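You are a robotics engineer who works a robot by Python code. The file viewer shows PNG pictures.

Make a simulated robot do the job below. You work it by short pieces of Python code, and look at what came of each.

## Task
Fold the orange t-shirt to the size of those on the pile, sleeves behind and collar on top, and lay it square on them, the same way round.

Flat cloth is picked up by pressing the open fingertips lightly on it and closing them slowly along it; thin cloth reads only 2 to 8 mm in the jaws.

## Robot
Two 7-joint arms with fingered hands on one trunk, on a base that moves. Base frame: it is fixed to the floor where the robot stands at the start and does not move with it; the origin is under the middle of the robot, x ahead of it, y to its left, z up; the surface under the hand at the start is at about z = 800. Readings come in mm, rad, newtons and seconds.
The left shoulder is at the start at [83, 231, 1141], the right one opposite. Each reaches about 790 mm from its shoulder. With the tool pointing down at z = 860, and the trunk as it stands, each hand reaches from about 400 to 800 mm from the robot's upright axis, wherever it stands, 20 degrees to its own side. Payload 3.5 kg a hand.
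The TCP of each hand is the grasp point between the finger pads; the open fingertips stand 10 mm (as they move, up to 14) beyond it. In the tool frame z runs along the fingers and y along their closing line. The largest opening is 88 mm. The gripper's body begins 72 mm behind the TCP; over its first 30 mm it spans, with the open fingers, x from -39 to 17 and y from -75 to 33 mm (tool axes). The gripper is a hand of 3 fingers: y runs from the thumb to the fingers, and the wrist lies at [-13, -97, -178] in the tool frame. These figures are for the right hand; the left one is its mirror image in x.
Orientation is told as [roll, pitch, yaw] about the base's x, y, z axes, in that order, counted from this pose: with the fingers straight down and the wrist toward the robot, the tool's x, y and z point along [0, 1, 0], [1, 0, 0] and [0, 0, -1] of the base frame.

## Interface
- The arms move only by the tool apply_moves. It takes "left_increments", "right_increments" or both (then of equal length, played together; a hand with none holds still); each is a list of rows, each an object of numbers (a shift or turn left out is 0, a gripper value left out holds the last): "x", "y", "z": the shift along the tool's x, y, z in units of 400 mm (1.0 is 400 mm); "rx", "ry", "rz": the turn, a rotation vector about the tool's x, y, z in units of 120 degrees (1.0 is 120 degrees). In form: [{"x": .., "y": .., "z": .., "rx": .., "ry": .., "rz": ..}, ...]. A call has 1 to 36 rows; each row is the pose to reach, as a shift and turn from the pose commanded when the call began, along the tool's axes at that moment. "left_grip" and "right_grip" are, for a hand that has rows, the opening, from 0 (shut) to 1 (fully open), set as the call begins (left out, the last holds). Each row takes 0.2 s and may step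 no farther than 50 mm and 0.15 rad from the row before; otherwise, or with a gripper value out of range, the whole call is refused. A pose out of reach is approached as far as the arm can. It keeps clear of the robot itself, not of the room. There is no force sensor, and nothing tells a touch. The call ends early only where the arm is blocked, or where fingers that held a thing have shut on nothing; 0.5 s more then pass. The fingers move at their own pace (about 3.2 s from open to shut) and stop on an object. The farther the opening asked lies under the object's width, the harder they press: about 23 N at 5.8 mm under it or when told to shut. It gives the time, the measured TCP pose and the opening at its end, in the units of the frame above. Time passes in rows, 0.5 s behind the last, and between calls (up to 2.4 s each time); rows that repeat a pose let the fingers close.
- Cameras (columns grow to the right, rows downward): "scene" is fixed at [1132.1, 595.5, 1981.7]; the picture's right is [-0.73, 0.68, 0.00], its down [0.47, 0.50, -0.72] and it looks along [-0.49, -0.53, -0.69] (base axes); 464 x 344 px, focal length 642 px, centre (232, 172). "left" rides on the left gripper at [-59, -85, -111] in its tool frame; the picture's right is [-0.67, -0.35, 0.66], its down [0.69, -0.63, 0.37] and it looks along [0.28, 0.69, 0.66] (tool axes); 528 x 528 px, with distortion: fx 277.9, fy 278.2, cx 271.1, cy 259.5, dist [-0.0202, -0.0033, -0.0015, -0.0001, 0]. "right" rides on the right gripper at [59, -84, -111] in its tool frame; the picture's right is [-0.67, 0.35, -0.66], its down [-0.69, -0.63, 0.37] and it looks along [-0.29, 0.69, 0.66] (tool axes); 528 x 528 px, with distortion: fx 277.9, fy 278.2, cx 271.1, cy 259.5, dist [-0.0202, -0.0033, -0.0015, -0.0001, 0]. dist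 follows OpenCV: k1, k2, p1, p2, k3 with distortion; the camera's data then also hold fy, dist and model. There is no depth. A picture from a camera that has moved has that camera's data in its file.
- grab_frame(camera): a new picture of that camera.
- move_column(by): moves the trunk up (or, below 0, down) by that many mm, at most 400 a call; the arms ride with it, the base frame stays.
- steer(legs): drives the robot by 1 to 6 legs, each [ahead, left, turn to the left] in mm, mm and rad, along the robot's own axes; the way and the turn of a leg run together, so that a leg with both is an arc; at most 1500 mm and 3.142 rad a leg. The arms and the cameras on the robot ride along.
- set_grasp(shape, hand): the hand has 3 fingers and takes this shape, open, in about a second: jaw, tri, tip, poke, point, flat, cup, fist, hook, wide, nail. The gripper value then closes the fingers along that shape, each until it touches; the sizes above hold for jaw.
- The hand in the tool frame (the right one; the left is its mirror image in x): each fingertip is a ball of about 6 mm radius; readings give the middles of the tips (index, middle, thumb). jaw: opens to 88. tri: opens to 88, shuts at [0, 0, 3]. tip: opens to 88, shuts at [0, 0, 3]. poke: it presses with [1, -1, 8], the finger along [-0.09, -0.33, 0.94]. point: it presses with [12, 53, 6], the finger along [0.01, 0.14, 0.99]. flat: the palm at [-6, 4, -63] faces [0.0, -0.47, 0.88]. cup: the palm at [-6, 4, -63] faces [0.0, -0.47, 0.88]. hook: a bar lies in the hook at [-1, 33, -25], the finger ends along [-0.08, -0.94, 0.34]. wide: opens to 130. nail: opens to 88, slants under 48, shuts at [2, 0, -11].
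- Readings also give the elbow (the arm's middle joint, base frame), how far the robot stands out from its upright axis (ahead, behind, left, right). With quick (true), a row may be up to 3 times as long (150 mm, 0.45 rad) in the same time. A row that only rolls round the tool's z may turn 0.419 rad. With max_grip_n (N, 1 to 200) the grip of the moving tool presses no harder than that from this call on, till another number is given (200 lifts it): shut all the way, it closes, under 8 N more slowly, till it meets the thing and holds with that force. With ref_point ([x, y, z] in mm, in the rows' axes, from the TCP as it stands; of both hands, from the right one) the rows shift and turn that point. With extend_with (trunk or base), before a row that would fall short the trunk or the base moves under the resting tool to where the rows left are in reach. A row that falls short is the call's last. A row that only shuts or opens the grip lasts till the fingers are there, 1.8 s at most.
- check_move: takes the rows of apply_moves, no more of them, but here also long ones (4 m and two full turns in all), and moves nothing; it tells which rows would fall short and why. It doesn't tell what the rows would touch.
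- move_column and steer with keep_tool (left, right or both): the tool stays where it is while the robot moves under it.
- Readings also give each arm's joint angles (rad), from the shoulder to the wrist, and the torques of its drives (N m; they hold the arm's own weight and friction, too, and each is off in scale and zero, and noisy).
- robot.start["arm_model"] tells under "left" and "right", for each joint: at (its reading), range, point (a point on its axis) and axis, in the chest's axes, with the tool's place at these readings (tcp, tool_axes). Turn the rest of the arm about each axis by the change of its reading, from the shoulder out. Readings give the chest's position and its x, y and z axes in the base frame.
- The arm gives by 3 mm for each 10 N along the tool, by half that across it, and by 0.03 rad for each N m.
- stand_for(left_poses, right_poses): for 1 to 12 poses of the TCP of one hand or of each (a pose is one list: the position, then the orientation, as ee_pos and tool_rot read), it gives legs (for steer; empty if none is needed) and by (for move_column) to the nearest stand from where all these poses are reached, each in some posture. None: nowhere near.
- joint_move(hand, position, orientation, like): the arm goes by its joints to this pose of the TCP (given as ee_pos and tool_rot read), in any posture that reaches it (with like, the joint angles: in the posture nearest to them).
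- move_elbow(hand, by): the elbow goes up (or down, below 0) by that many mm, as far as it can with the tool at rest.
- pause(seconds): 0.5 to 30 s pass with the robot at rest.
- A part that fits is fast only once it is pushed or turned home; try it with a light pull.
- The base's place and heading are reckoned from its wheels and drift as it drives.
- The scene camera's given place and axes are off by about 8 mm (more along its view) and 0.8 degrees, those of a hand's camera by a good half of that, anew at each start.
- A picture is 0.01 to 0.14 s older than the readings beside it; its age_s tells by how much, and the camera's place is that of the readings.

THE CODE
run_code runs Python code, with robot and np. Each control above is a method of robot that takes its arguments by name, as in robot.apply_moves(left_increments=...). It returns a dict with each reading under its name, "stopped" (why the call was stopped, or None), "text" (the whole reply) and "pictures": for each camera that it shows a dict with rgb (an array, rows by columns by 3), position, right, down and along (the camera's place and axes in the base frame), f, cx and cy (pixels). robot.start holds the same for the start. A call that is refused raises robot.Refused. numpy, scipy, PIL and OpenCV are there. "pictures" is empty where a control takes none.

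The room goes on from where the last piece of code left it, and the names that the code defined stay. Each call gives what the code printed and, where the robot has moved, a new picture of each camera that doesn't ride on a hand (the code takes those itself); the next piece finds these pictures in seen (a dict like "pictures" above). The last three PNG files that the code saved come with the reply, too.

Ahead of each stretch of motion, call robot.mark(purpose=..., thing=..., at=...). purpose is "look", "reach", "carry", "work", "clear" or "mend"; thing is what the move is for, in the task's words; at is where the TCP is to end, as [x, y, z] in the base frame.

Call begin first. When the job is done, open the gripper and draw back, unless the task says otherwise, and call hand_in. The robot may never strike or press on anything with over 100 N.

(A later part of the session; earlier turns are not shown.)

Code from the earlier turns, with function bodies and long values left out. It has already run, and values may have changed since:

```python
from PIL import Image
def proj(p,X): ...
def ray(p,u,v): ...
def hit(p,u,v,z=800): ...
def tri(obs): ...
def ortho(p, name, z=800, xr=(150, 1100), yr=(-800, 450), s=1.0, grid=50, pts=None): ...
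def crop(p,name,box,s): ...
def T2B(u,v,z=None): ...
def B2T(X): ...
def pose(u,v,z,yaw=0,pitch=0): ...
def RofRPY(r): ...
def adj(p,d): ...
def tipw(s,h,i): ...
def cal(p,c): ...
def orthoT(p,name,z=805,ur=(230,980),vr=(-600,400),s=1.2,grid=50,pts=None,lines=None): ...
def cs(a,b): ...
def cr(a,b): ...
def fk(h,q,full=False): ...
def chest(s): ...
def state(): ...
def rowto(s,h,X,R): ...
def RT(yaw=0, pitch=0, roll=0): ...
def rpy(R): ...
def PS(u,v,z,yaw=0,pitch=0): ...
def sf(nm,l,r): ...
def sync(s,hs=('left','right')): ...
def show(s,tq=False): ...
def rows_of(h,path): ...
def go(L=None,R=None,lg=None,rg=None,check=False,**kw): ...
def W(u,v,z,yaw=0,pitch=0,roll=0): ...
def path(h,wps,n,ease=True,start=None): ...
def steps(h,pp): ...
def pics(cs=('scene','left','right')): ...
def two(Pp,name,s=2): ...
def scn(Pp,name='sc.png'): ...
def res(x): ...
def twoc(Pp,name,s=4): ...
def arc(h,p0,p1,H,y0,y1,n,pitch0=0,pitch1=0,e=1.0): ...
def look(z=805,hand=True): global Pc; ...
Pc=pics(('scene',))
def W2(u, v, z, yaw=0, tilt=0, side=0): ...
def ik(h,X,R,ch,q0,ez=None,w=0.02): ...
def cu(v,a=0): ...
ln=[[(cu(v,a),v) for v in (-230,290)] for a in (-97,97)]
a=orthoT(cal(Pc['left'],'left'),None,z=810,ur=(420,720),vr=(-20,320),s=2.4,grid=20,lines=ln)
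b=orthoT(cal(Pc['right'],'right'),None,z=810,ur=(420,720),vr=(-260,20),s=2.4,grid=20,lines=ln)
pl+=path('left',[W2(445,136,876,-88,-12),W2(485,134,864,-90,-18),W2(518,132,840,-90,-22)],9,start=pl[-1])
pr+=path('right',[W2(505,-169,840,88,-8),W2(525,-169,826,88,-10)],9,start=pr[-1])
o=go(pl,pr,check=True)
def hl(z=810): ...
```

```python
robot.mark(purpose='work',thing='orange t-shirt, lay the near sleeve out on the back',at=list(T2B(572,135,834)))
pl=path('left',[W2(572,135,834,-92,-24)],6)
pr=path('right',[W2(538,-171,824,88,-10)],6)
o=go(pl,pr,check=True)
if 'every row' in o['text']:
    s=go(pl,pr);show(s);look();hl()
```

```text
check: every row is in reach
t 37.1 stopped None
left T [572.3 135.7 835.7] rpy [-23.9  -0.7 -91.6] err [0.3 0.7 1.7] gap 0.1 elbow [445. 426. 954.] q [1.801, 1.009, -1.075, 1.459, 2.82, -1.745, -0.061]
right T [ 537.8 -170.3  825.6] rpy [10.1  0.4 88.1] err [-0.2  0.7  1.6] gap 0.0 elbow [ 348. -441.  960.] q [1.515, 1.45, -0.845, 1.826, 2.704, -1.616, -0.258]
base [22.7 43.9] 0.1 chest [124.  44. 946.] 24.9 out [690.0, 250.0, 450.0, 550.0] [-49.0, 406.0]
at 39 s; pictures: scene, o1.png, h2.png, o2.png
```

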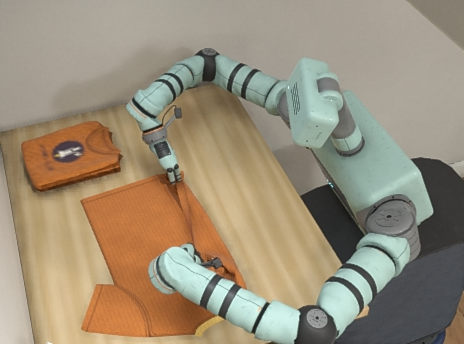

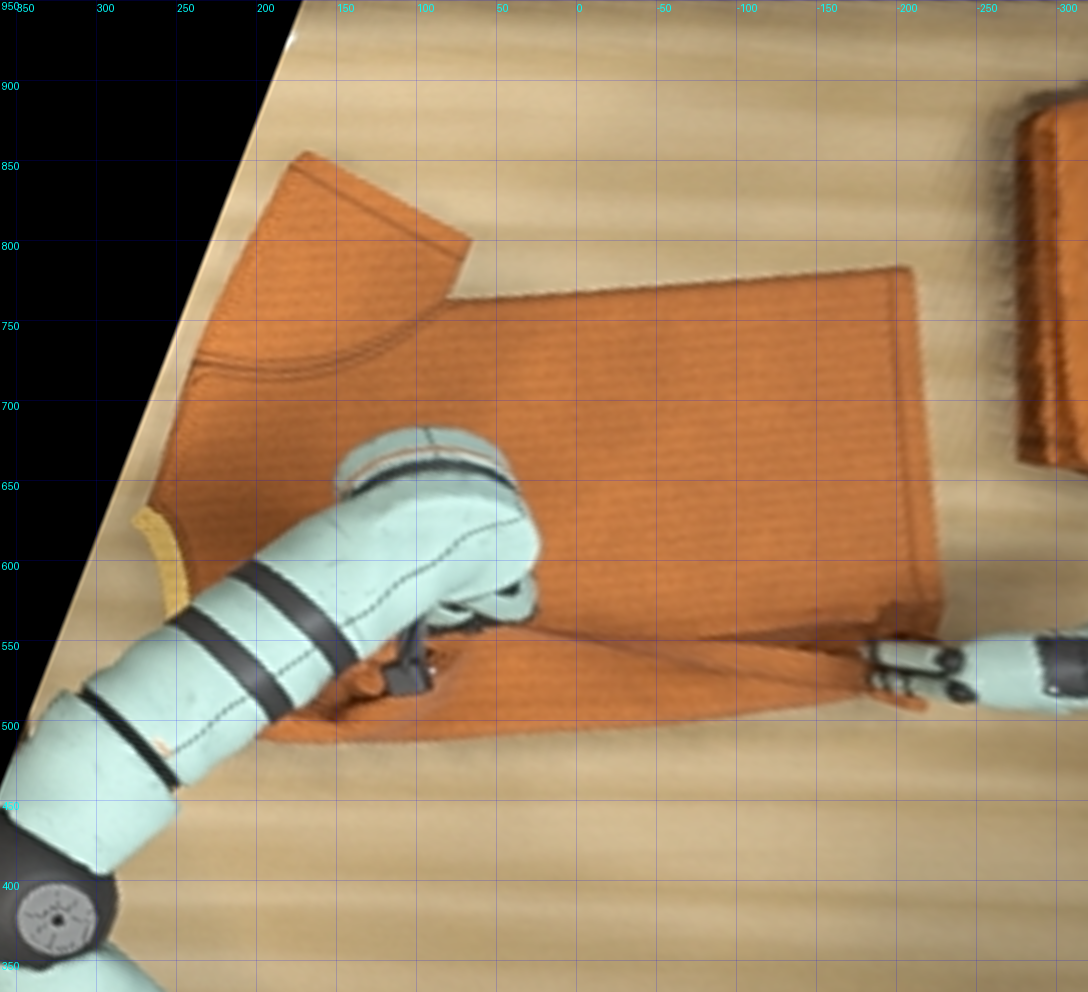

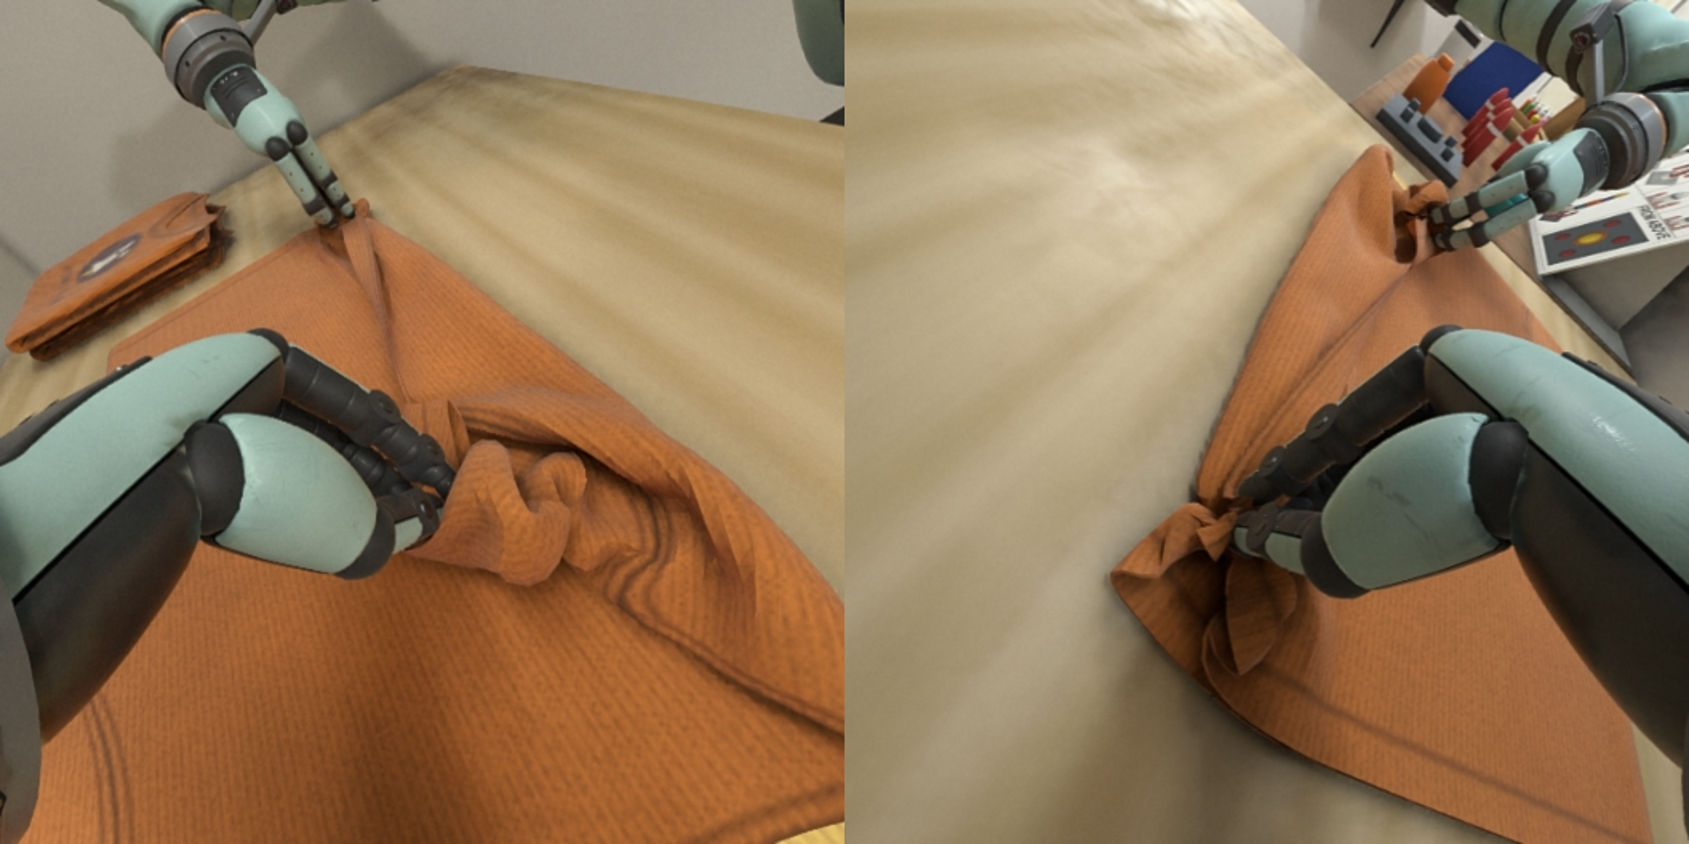

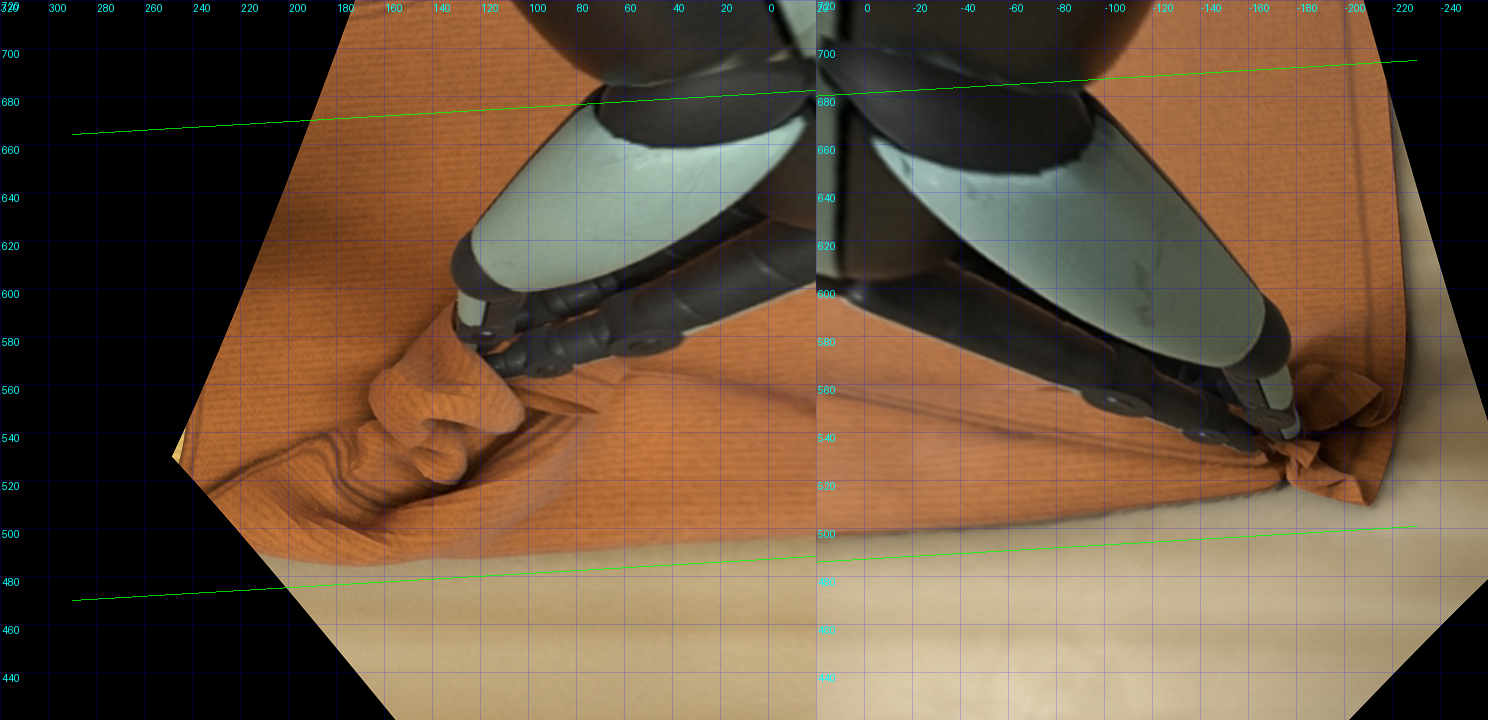

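```python
robot.mark(purpose='clear',thing='orange t-shirt, let go of the near flap',at=list(T2B(640,135,900)))
pl=path('left',[W2(570,135,836,-92,-23)],5,ease=False)
pr=path('right',[W2(536,-171,826,88,-10)],5,ease=False)
pl+=path('left',[W2(580,135,865,-88,-16),W2(640,130,905,-60,0)],9,start=pl[-1])
pr+=path('right',[W2(545,-171,858,85,-6),W2(610,-180,900,55,0)],9,start=pr[-1])
print(steps('left',pl),steps('right',pr))
o=go(pl,pr,check=True)
if 'every row' in o['text']:
    s=go(pl,pr,lg=0.5,rg=0.5);show(s);look();scn(Pc)
```

```text
(np.float64(15.3), 0.097) (np.float64(17.3), 0.089)
check: every row is in reach
t 43.8 stopped None
left T [639.6 130.7 905.9] rpy [  0.   -0.1 -60.1] err [-0.4  0.7  0.9] gap 42.9 elbow [ 427.  442. 1015.] q [2.016, 1.136, -1.124, 1.653, 2.201, -1.368, 0.351]
right T [ 609.7 -179.6  901.6] rpy [ 0.  0. 55.] err [-0.3  0.4  1.6] gap 43.7 elbow [ 345. -438.  998.] q [1.735, 1.501, -0.878, 1.805, 2.328, -1.436, 0.229]
base [22.7 43.9] 0.1 chest [124.  44. 946.] 25.0 out [660.0, 250.0, 460.0, 550.0] [-49.0, 406.0]
at 44 s; pictures: scene, o1.png, h2.png, sc.png
```

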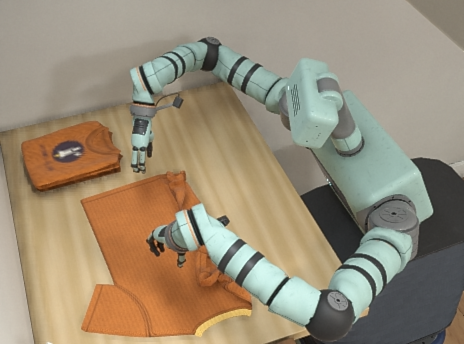

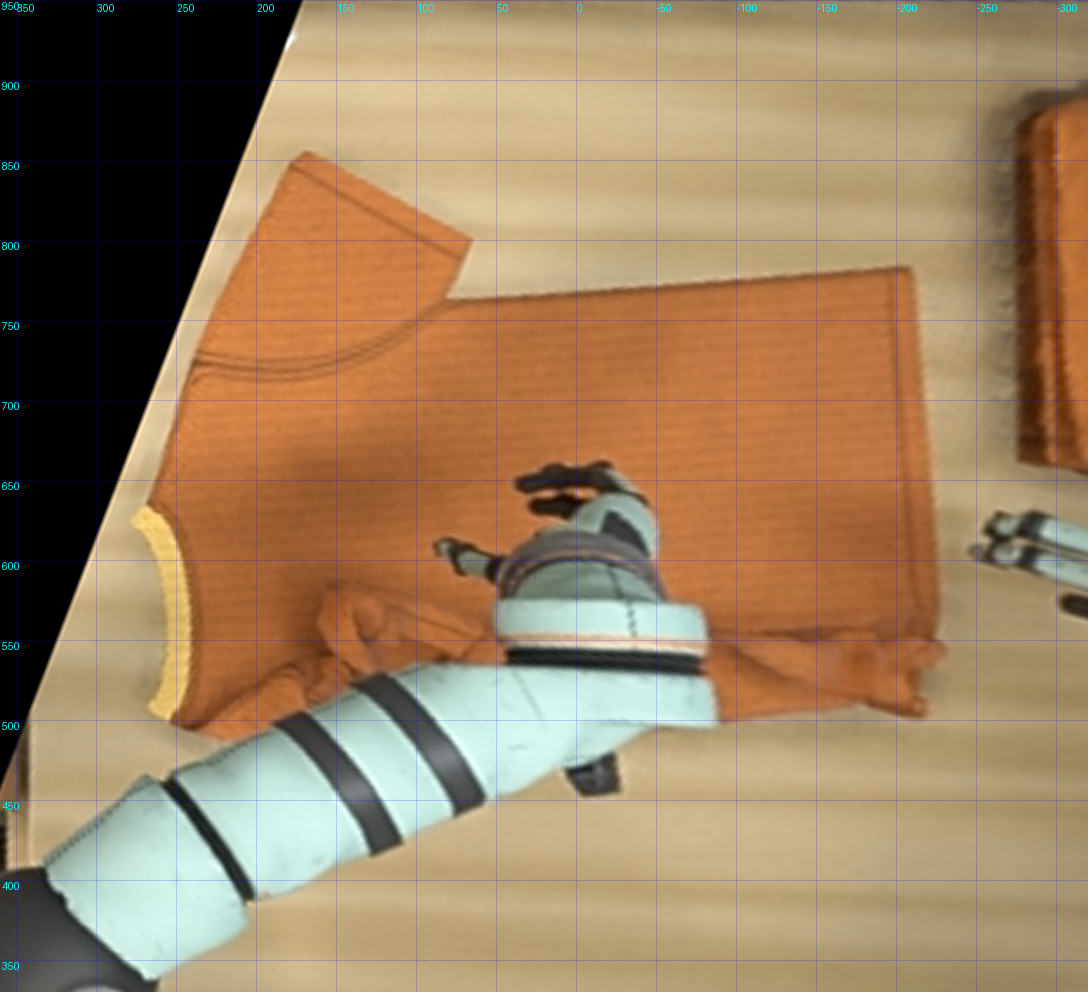

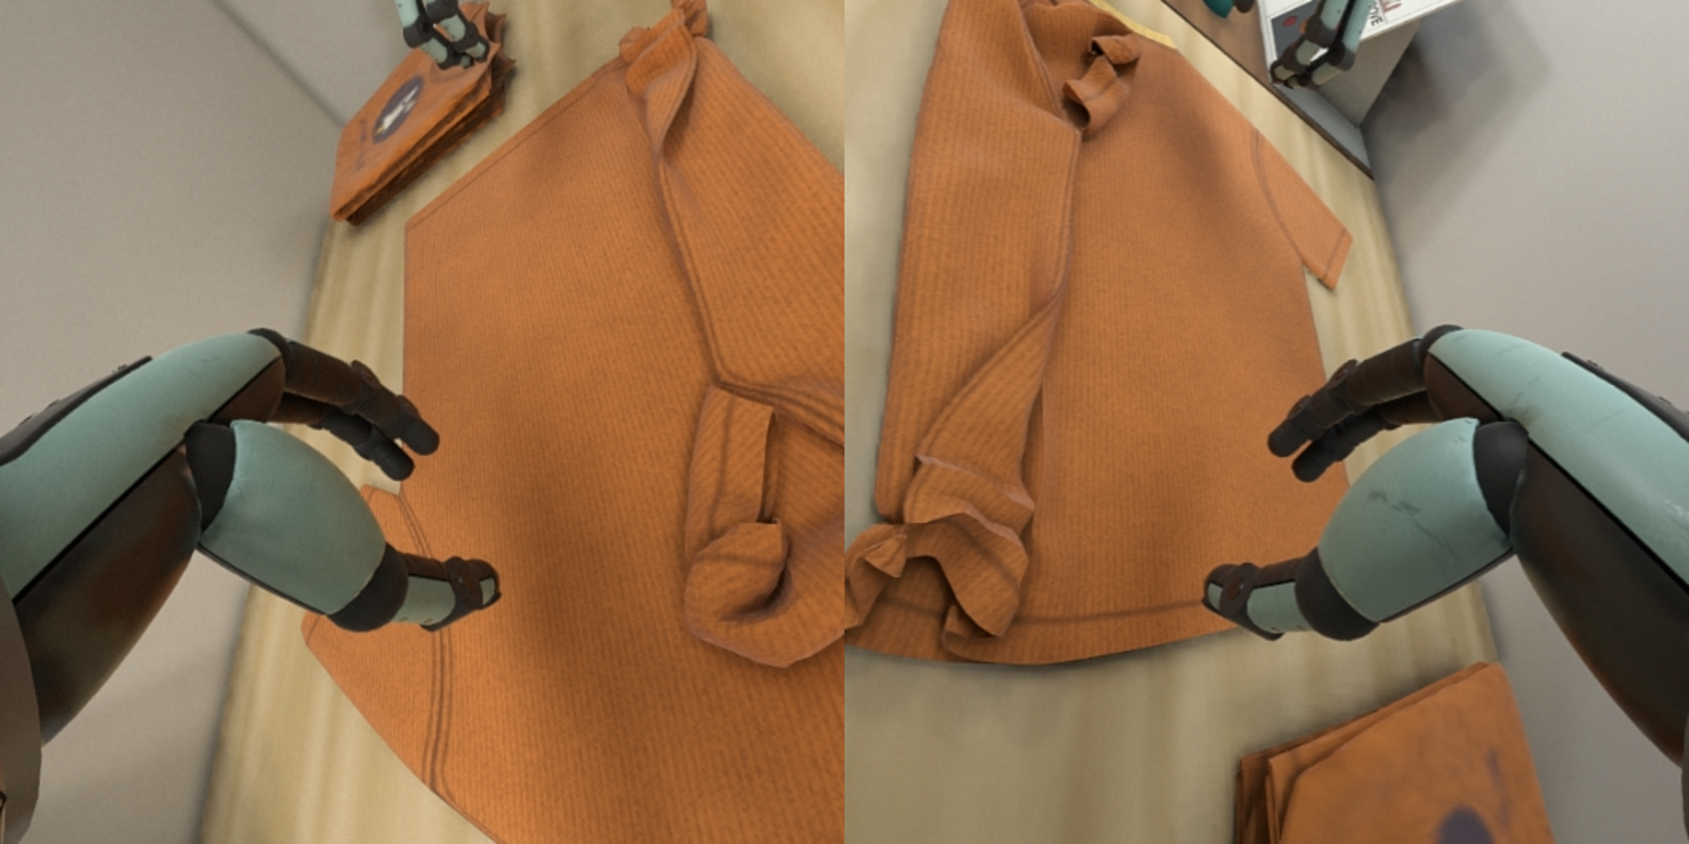

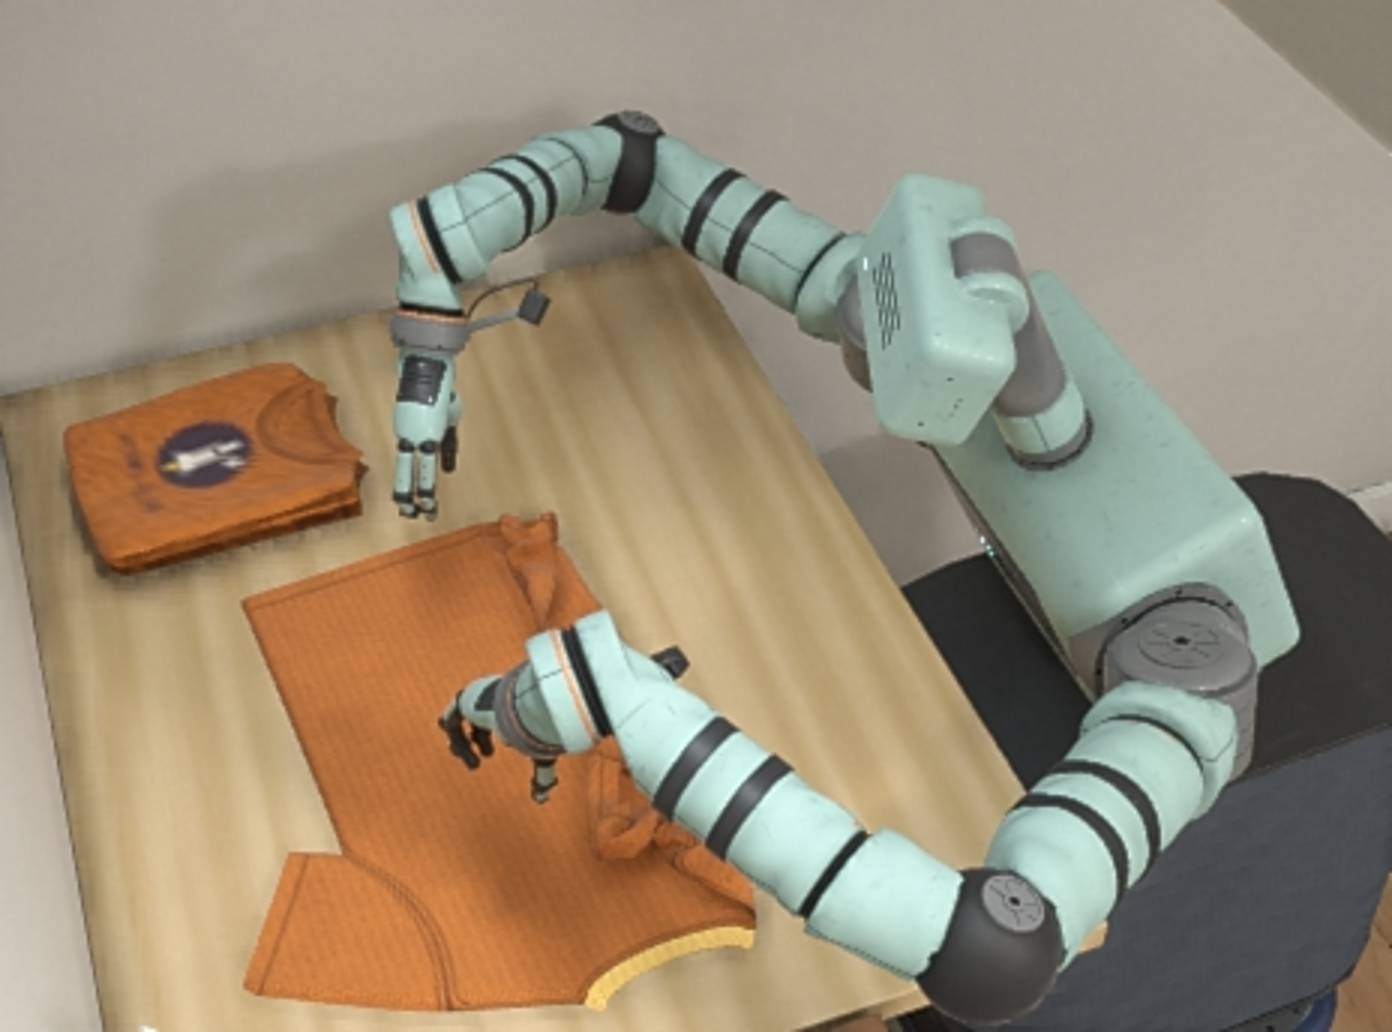

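```python
Pc=pics()
crop(Pc['left'],'l.png',(330,0,528,460),3);crop(Pc['right'],'r.png',(0,0,260,450),3)
a=orthoT(cal(Pc['left'],'left'),None,z=812,ur=(460,680),vr=(-260,300),s=2.4,grid=20,lines=ln);b=orthoT(cal(Pc['right'],'right'),None,z=812,ur=(460,680),vr=(-260,300),s=2.4,grid=20,lines=ln)
Image.fromarray(np.vstack([np.array(a),np.array(b)])).save('o2.png')
```

```text
at 44 s; pictures: l.png, r.png, o2.png
```

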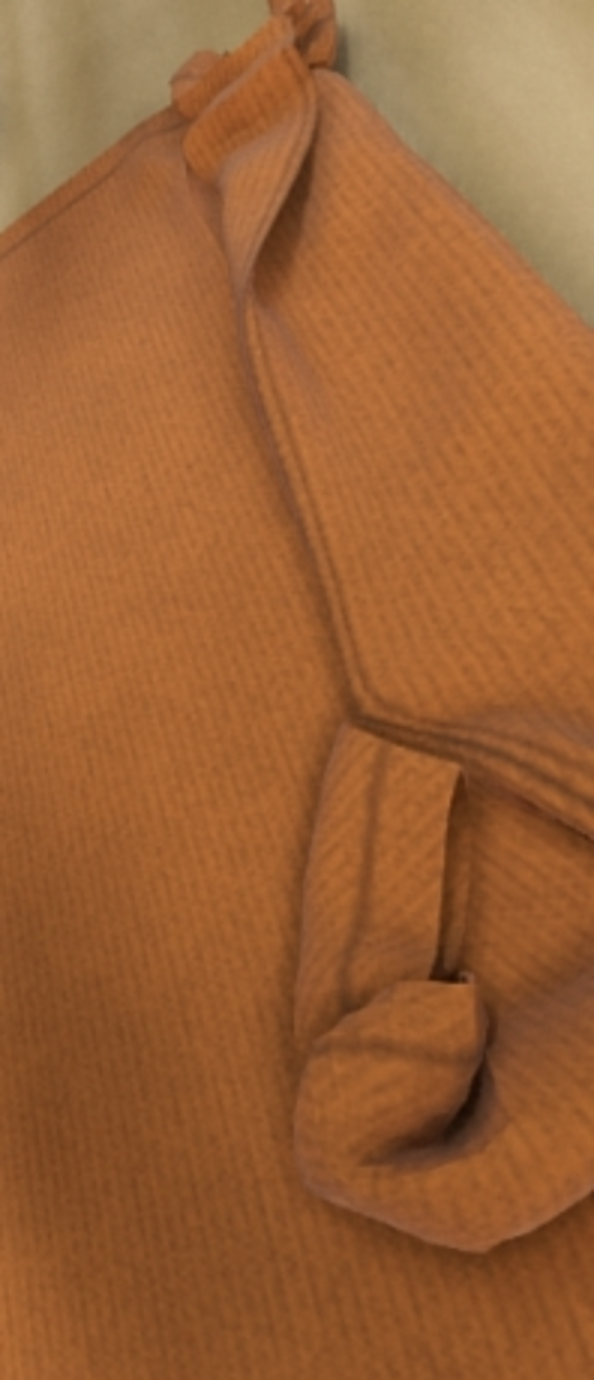

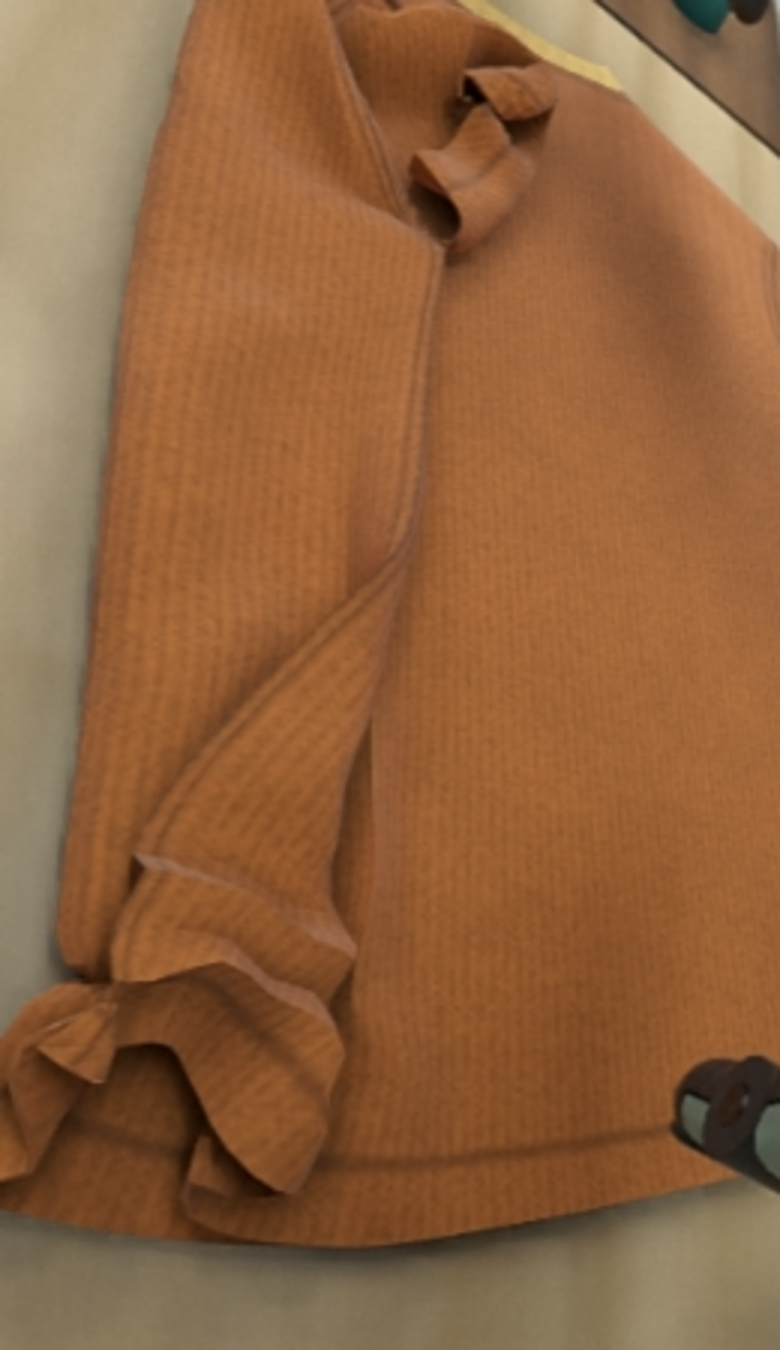

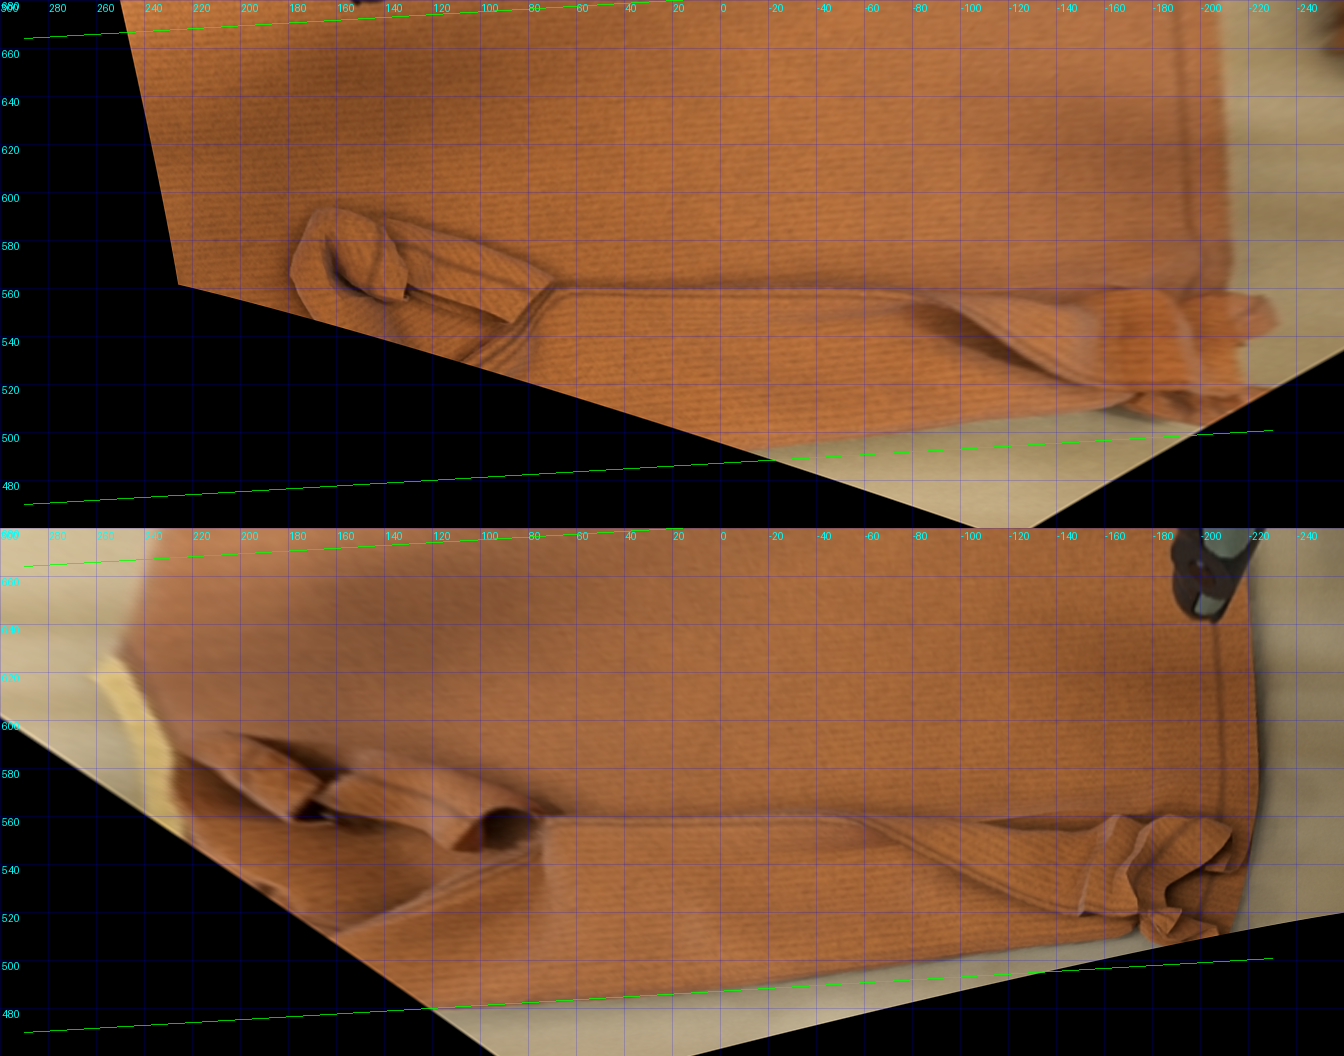

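```python
pl=path('left',[W2(580,135,890,-35),W2(515,140,865,-8)],9)
pr=path('right',[W2(570,-170,885,25),W2(520,-155,862,-12)],9)
print(steps('left',pl),steps('right',pr))
o=go(pl,pr,check=True)
if 'every row' in o['text']:
    robot.mark(purpose='mend',thing='orange t-shirt, smooth the curled cuff and hem corner',at=list(T2B(515,140,815)))
    s=go(pl,pr,lg=0.0,rg=0.0,max_grip_n=8);show(s,True);look();hl(815)
```

```text
(np.float64(18.2), 0.126) (np.float64(14.0), 0.162)
check: every row is in reach
Traceback (most recent call last):
  File "code30", line 8, in <module>
    s=go(pl,pr,lg=0.0,rg=0.0,max_grip_n=8);show(s,True);look();hl(815)
  File "code9", line 31, in go
    o=robot.apply_moves(**a,**kw)
Refused: row 4 steps farther than a row can; nothing moved
at 44 s; pictures: scene
```

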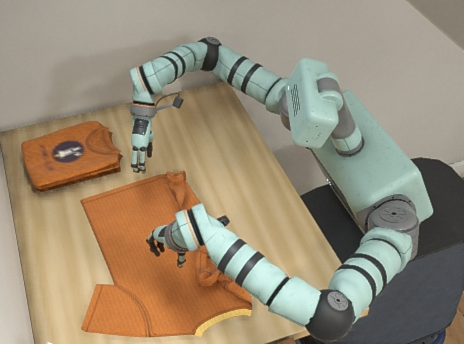

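```python
pl=path('left',[W2(580,135,890,-35),W2(515,140,865,-8)],11)
pr=path('right',[W2(570,-170,885,25),W2(520,-155,862,-12)],11)
s=go(pl,pr,lg=0.0,rg=0.0,max_grip_n=8);show(s,True);look();hl(815)
```

```text
t 46.4 stopped None
left T [514.1 141.  866.1] rpy [-0.2 -0.2 -7.7] err [-0.9  1.   1.1] gap 0.0 elbow [ 392.  452. 1079.] q [2.339, 1.253, -1.463, 2.377, 1.829, -1.642, 2.066]
   tq [7.48, 1.07, 6.15, -2.17, -0.3, -0.15, -0.04] tips [[-4.4, 2.2, 3.8], [9.8, 2.5, 2.7], [0.6, -4.4, 3.8]]
right T [ 519.8 -154.5  863. ] rpy [  0.1   0.  -12.1] err [-0.2  0.5  1. ] gap 0.0 elbow [ 348. -426. 1034.] q [2.035, 1.499, -1.176, 2.438, 1.962, -1.955, 2.26]
   tq [8.81, 2.71, 4.45, -2.03, -0.26, -0.02, 0.02] tips [[4.8, 0.6, 2.7], [-8.5, 1.2, 2.5], [-1.3, -7.9, 2.0]]
base [22.7 43.9] 0.1 chest [123.  44. 946.] 24.9 out [530.0, 250.0, 470.0, 530.0] [-49.0, 406.0]
at 48 s; pictures: scene, o1.png, h2.png, o2.png
```

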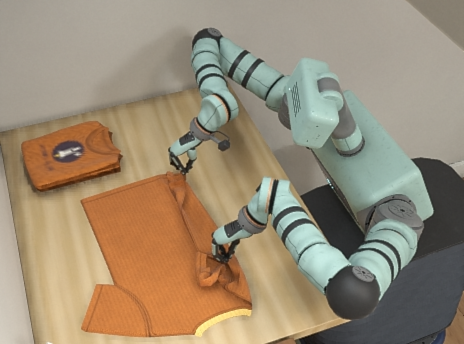

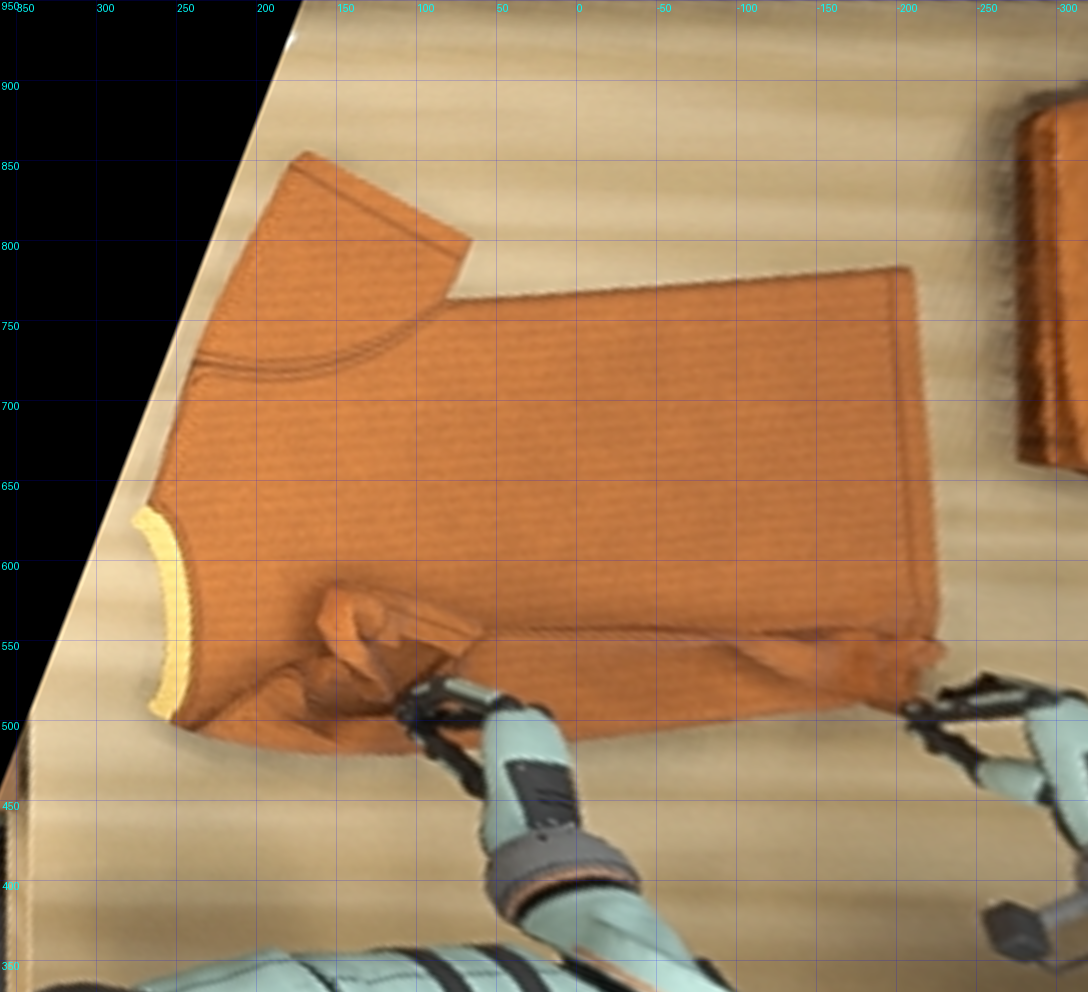

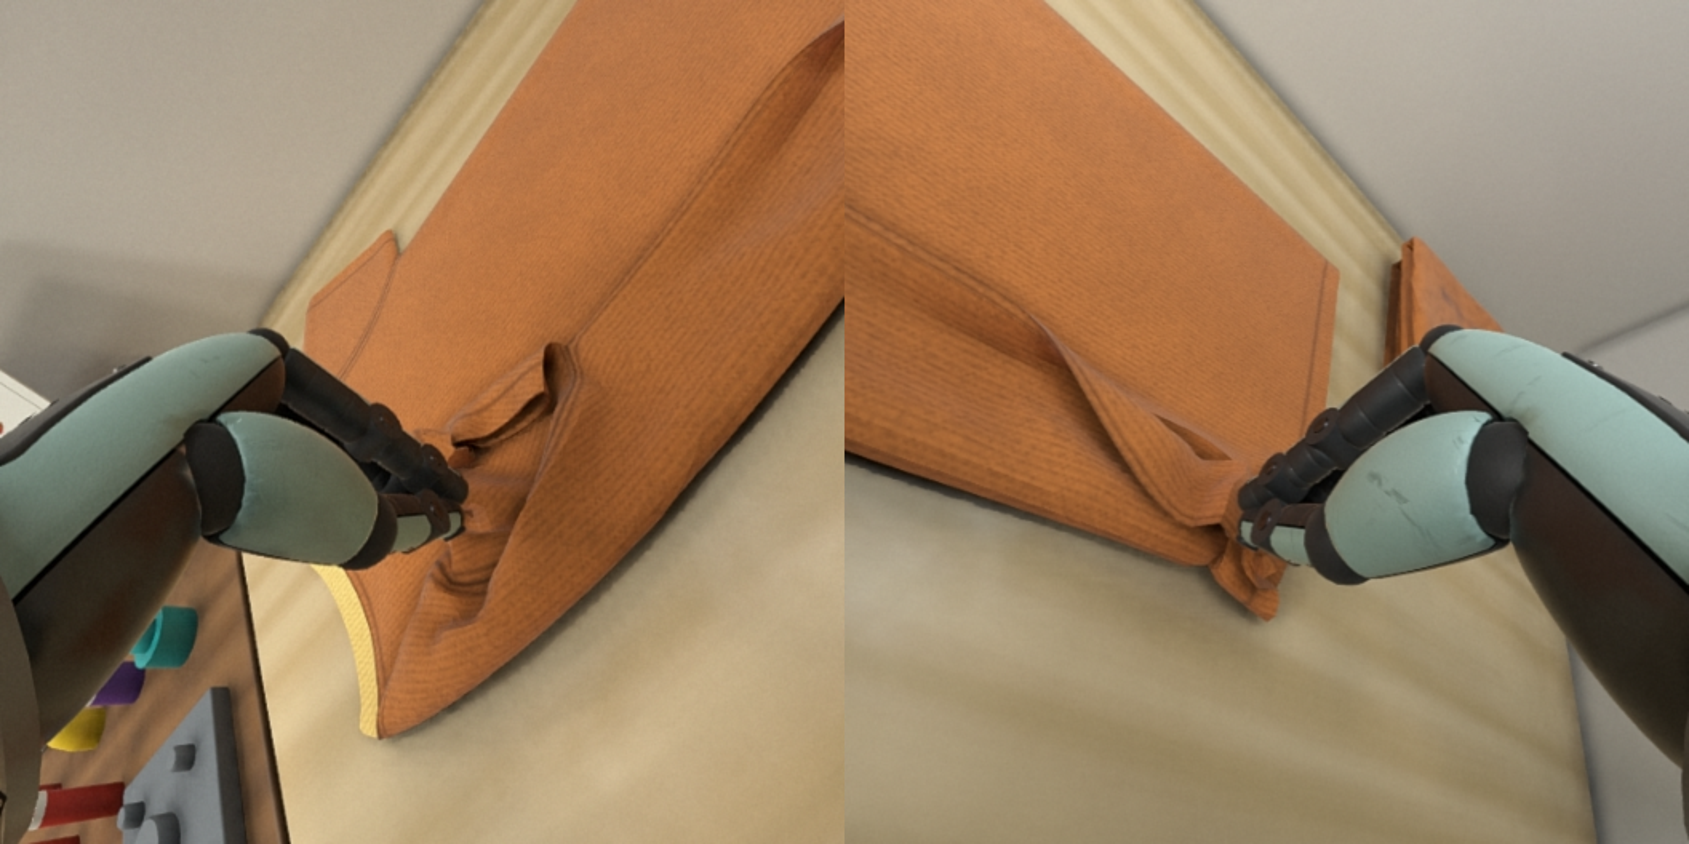

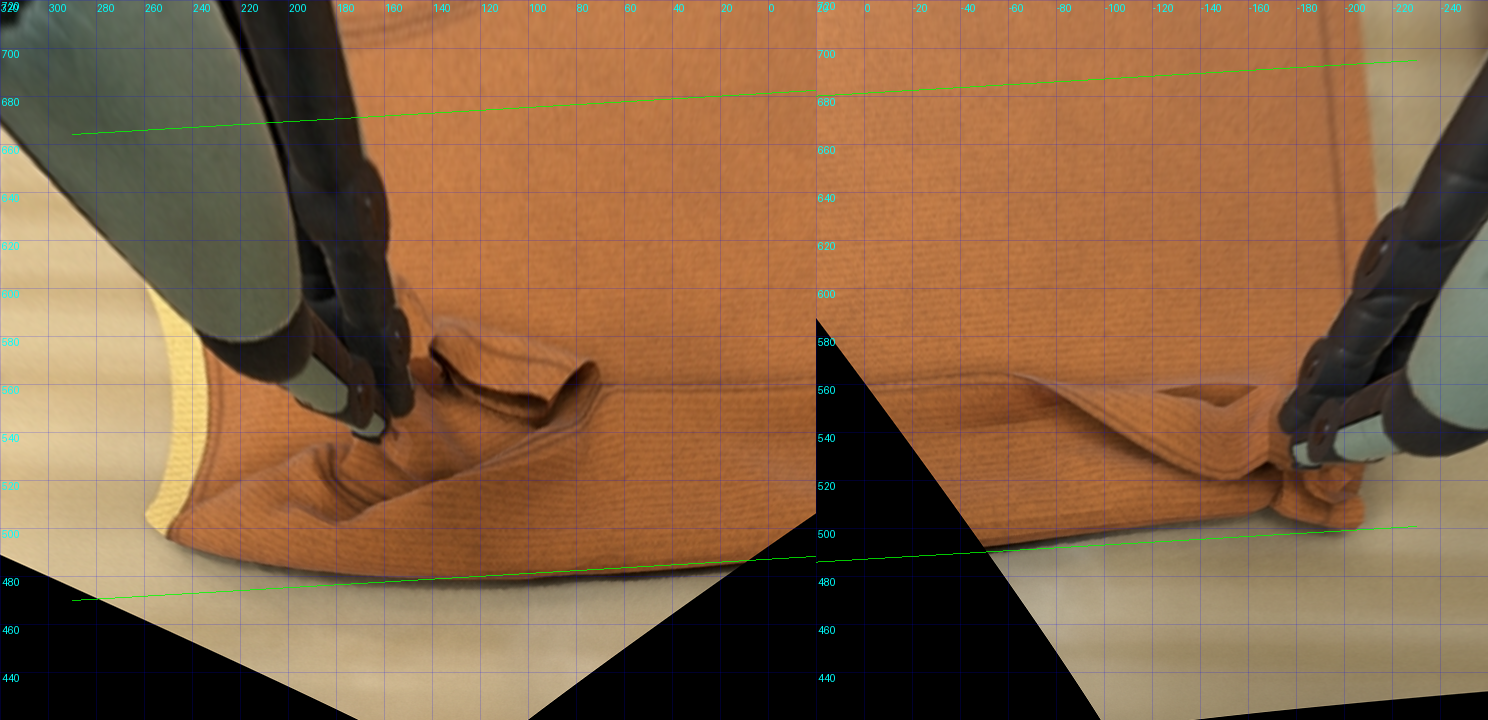

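```python
def spread(thumb,yaws,z,n0=3,n=16,pitch=2,g0=0,rate=27.0):
    out=[]
    for k in range(n0,n+1):
        t=0.2*k+0.25; g=min(88,g0+rate*(t-0.05)); f=(k-n0)/(n-n0)
        yaw=np.interp(f,np.linspace(0,1,len(yaws)),yaws); d=g/2+6
        zz=z+d*np.sin(np.radians(pitch))-max(0,g-55)/33*2.0
        out.append(W(thumb[0]+d*np.cos(np.radians(yaw)),thumb[1]+d*np.sin(np.radians(yaw)),zz,yaw,pitch))
    return out
sl=spread((490,140),[3,10],812.5,pitch=1)
sr=spread((508,-118),[40,-6,-50],812.5)
# come round to the start yaw above the cloth, then go down while the fingers begin to open
al=path('left',[W(503,141,848,2,1)],8);ar=path('right',[W(518,-109,848,40,2)],8)
pl=path('left',[sl[0]],3,start=al[-1],ease=False)+sl[1:];pr=path('right',[sr[0]],3,start=ar[-1],ease=False)+sr[1:]
print(steps('left',al+pl),steps('right',ar+pr))
o=go(al+pl,ar+pr,check=True)
```

```text
(np.float64(11.8), 0.027) (np.float64(11.7), 0.14)
check: every row is in reach
at 51 s; pictures: scene
```

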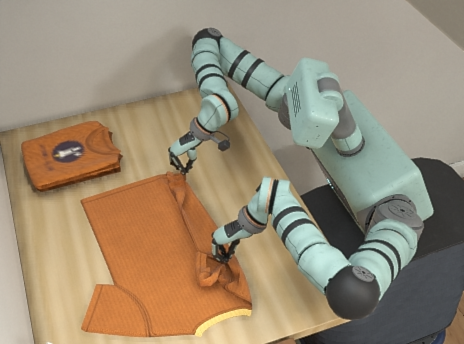

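```python
robot.mark(purpose='mend',thing='orange t-shirt, smooth the near sleeve and hem corner',at=list(sl[-1][0]))
s=go(al,ar)
s=go(pl,pr,lg=1,rg=1);show(s,True);look();hl(812)
```

```text
t 56.8 stopped None
left T [537.9 149.2 813.6] rpy [ 0.1 -1.3 10. ] err [-1.4  0.5  2.2] gap 80.7 elbow [ 420.  421. 1070.] q [2.316, 1.114, -1.639, 2.327, 1.738, -1.778, 2.487]
   tq [7.1, 1.87, 4.33, -1.22, 0.2, -0.09, 0.02] tips [[-4.9, 49.7, 1.6], [9.3, 50.7, 2.9], [-0.7, -50.9, 0.6]]
right T [ 539.5 -155.2  814.4] rpy [  0.3  -1.9 -50. ] err [-0.6  1.1  2.2] gap 83.5 elbow [ 389. -334. 1117.] q [2.587, 1.161, -2.019, 2.276, 2.033, -1.897, 3.016]
   tq [10.58, 0.01, 4.17, -1.98, -0.19, -0.31, 0.0] tips [[4.6, 50.7, 1.4], [-8.5, 49.8, 4.3], [0.1, -49.8, 1.1]]
base [22.7 43.9] 0.1 chest [122.  45. 946.] 24.9 out [580.0, 250.0, 440.0, 450.0] [-49.0, 406.0]
at 59 s; pictures: scene, o1.png, h2.png, o2.png
```

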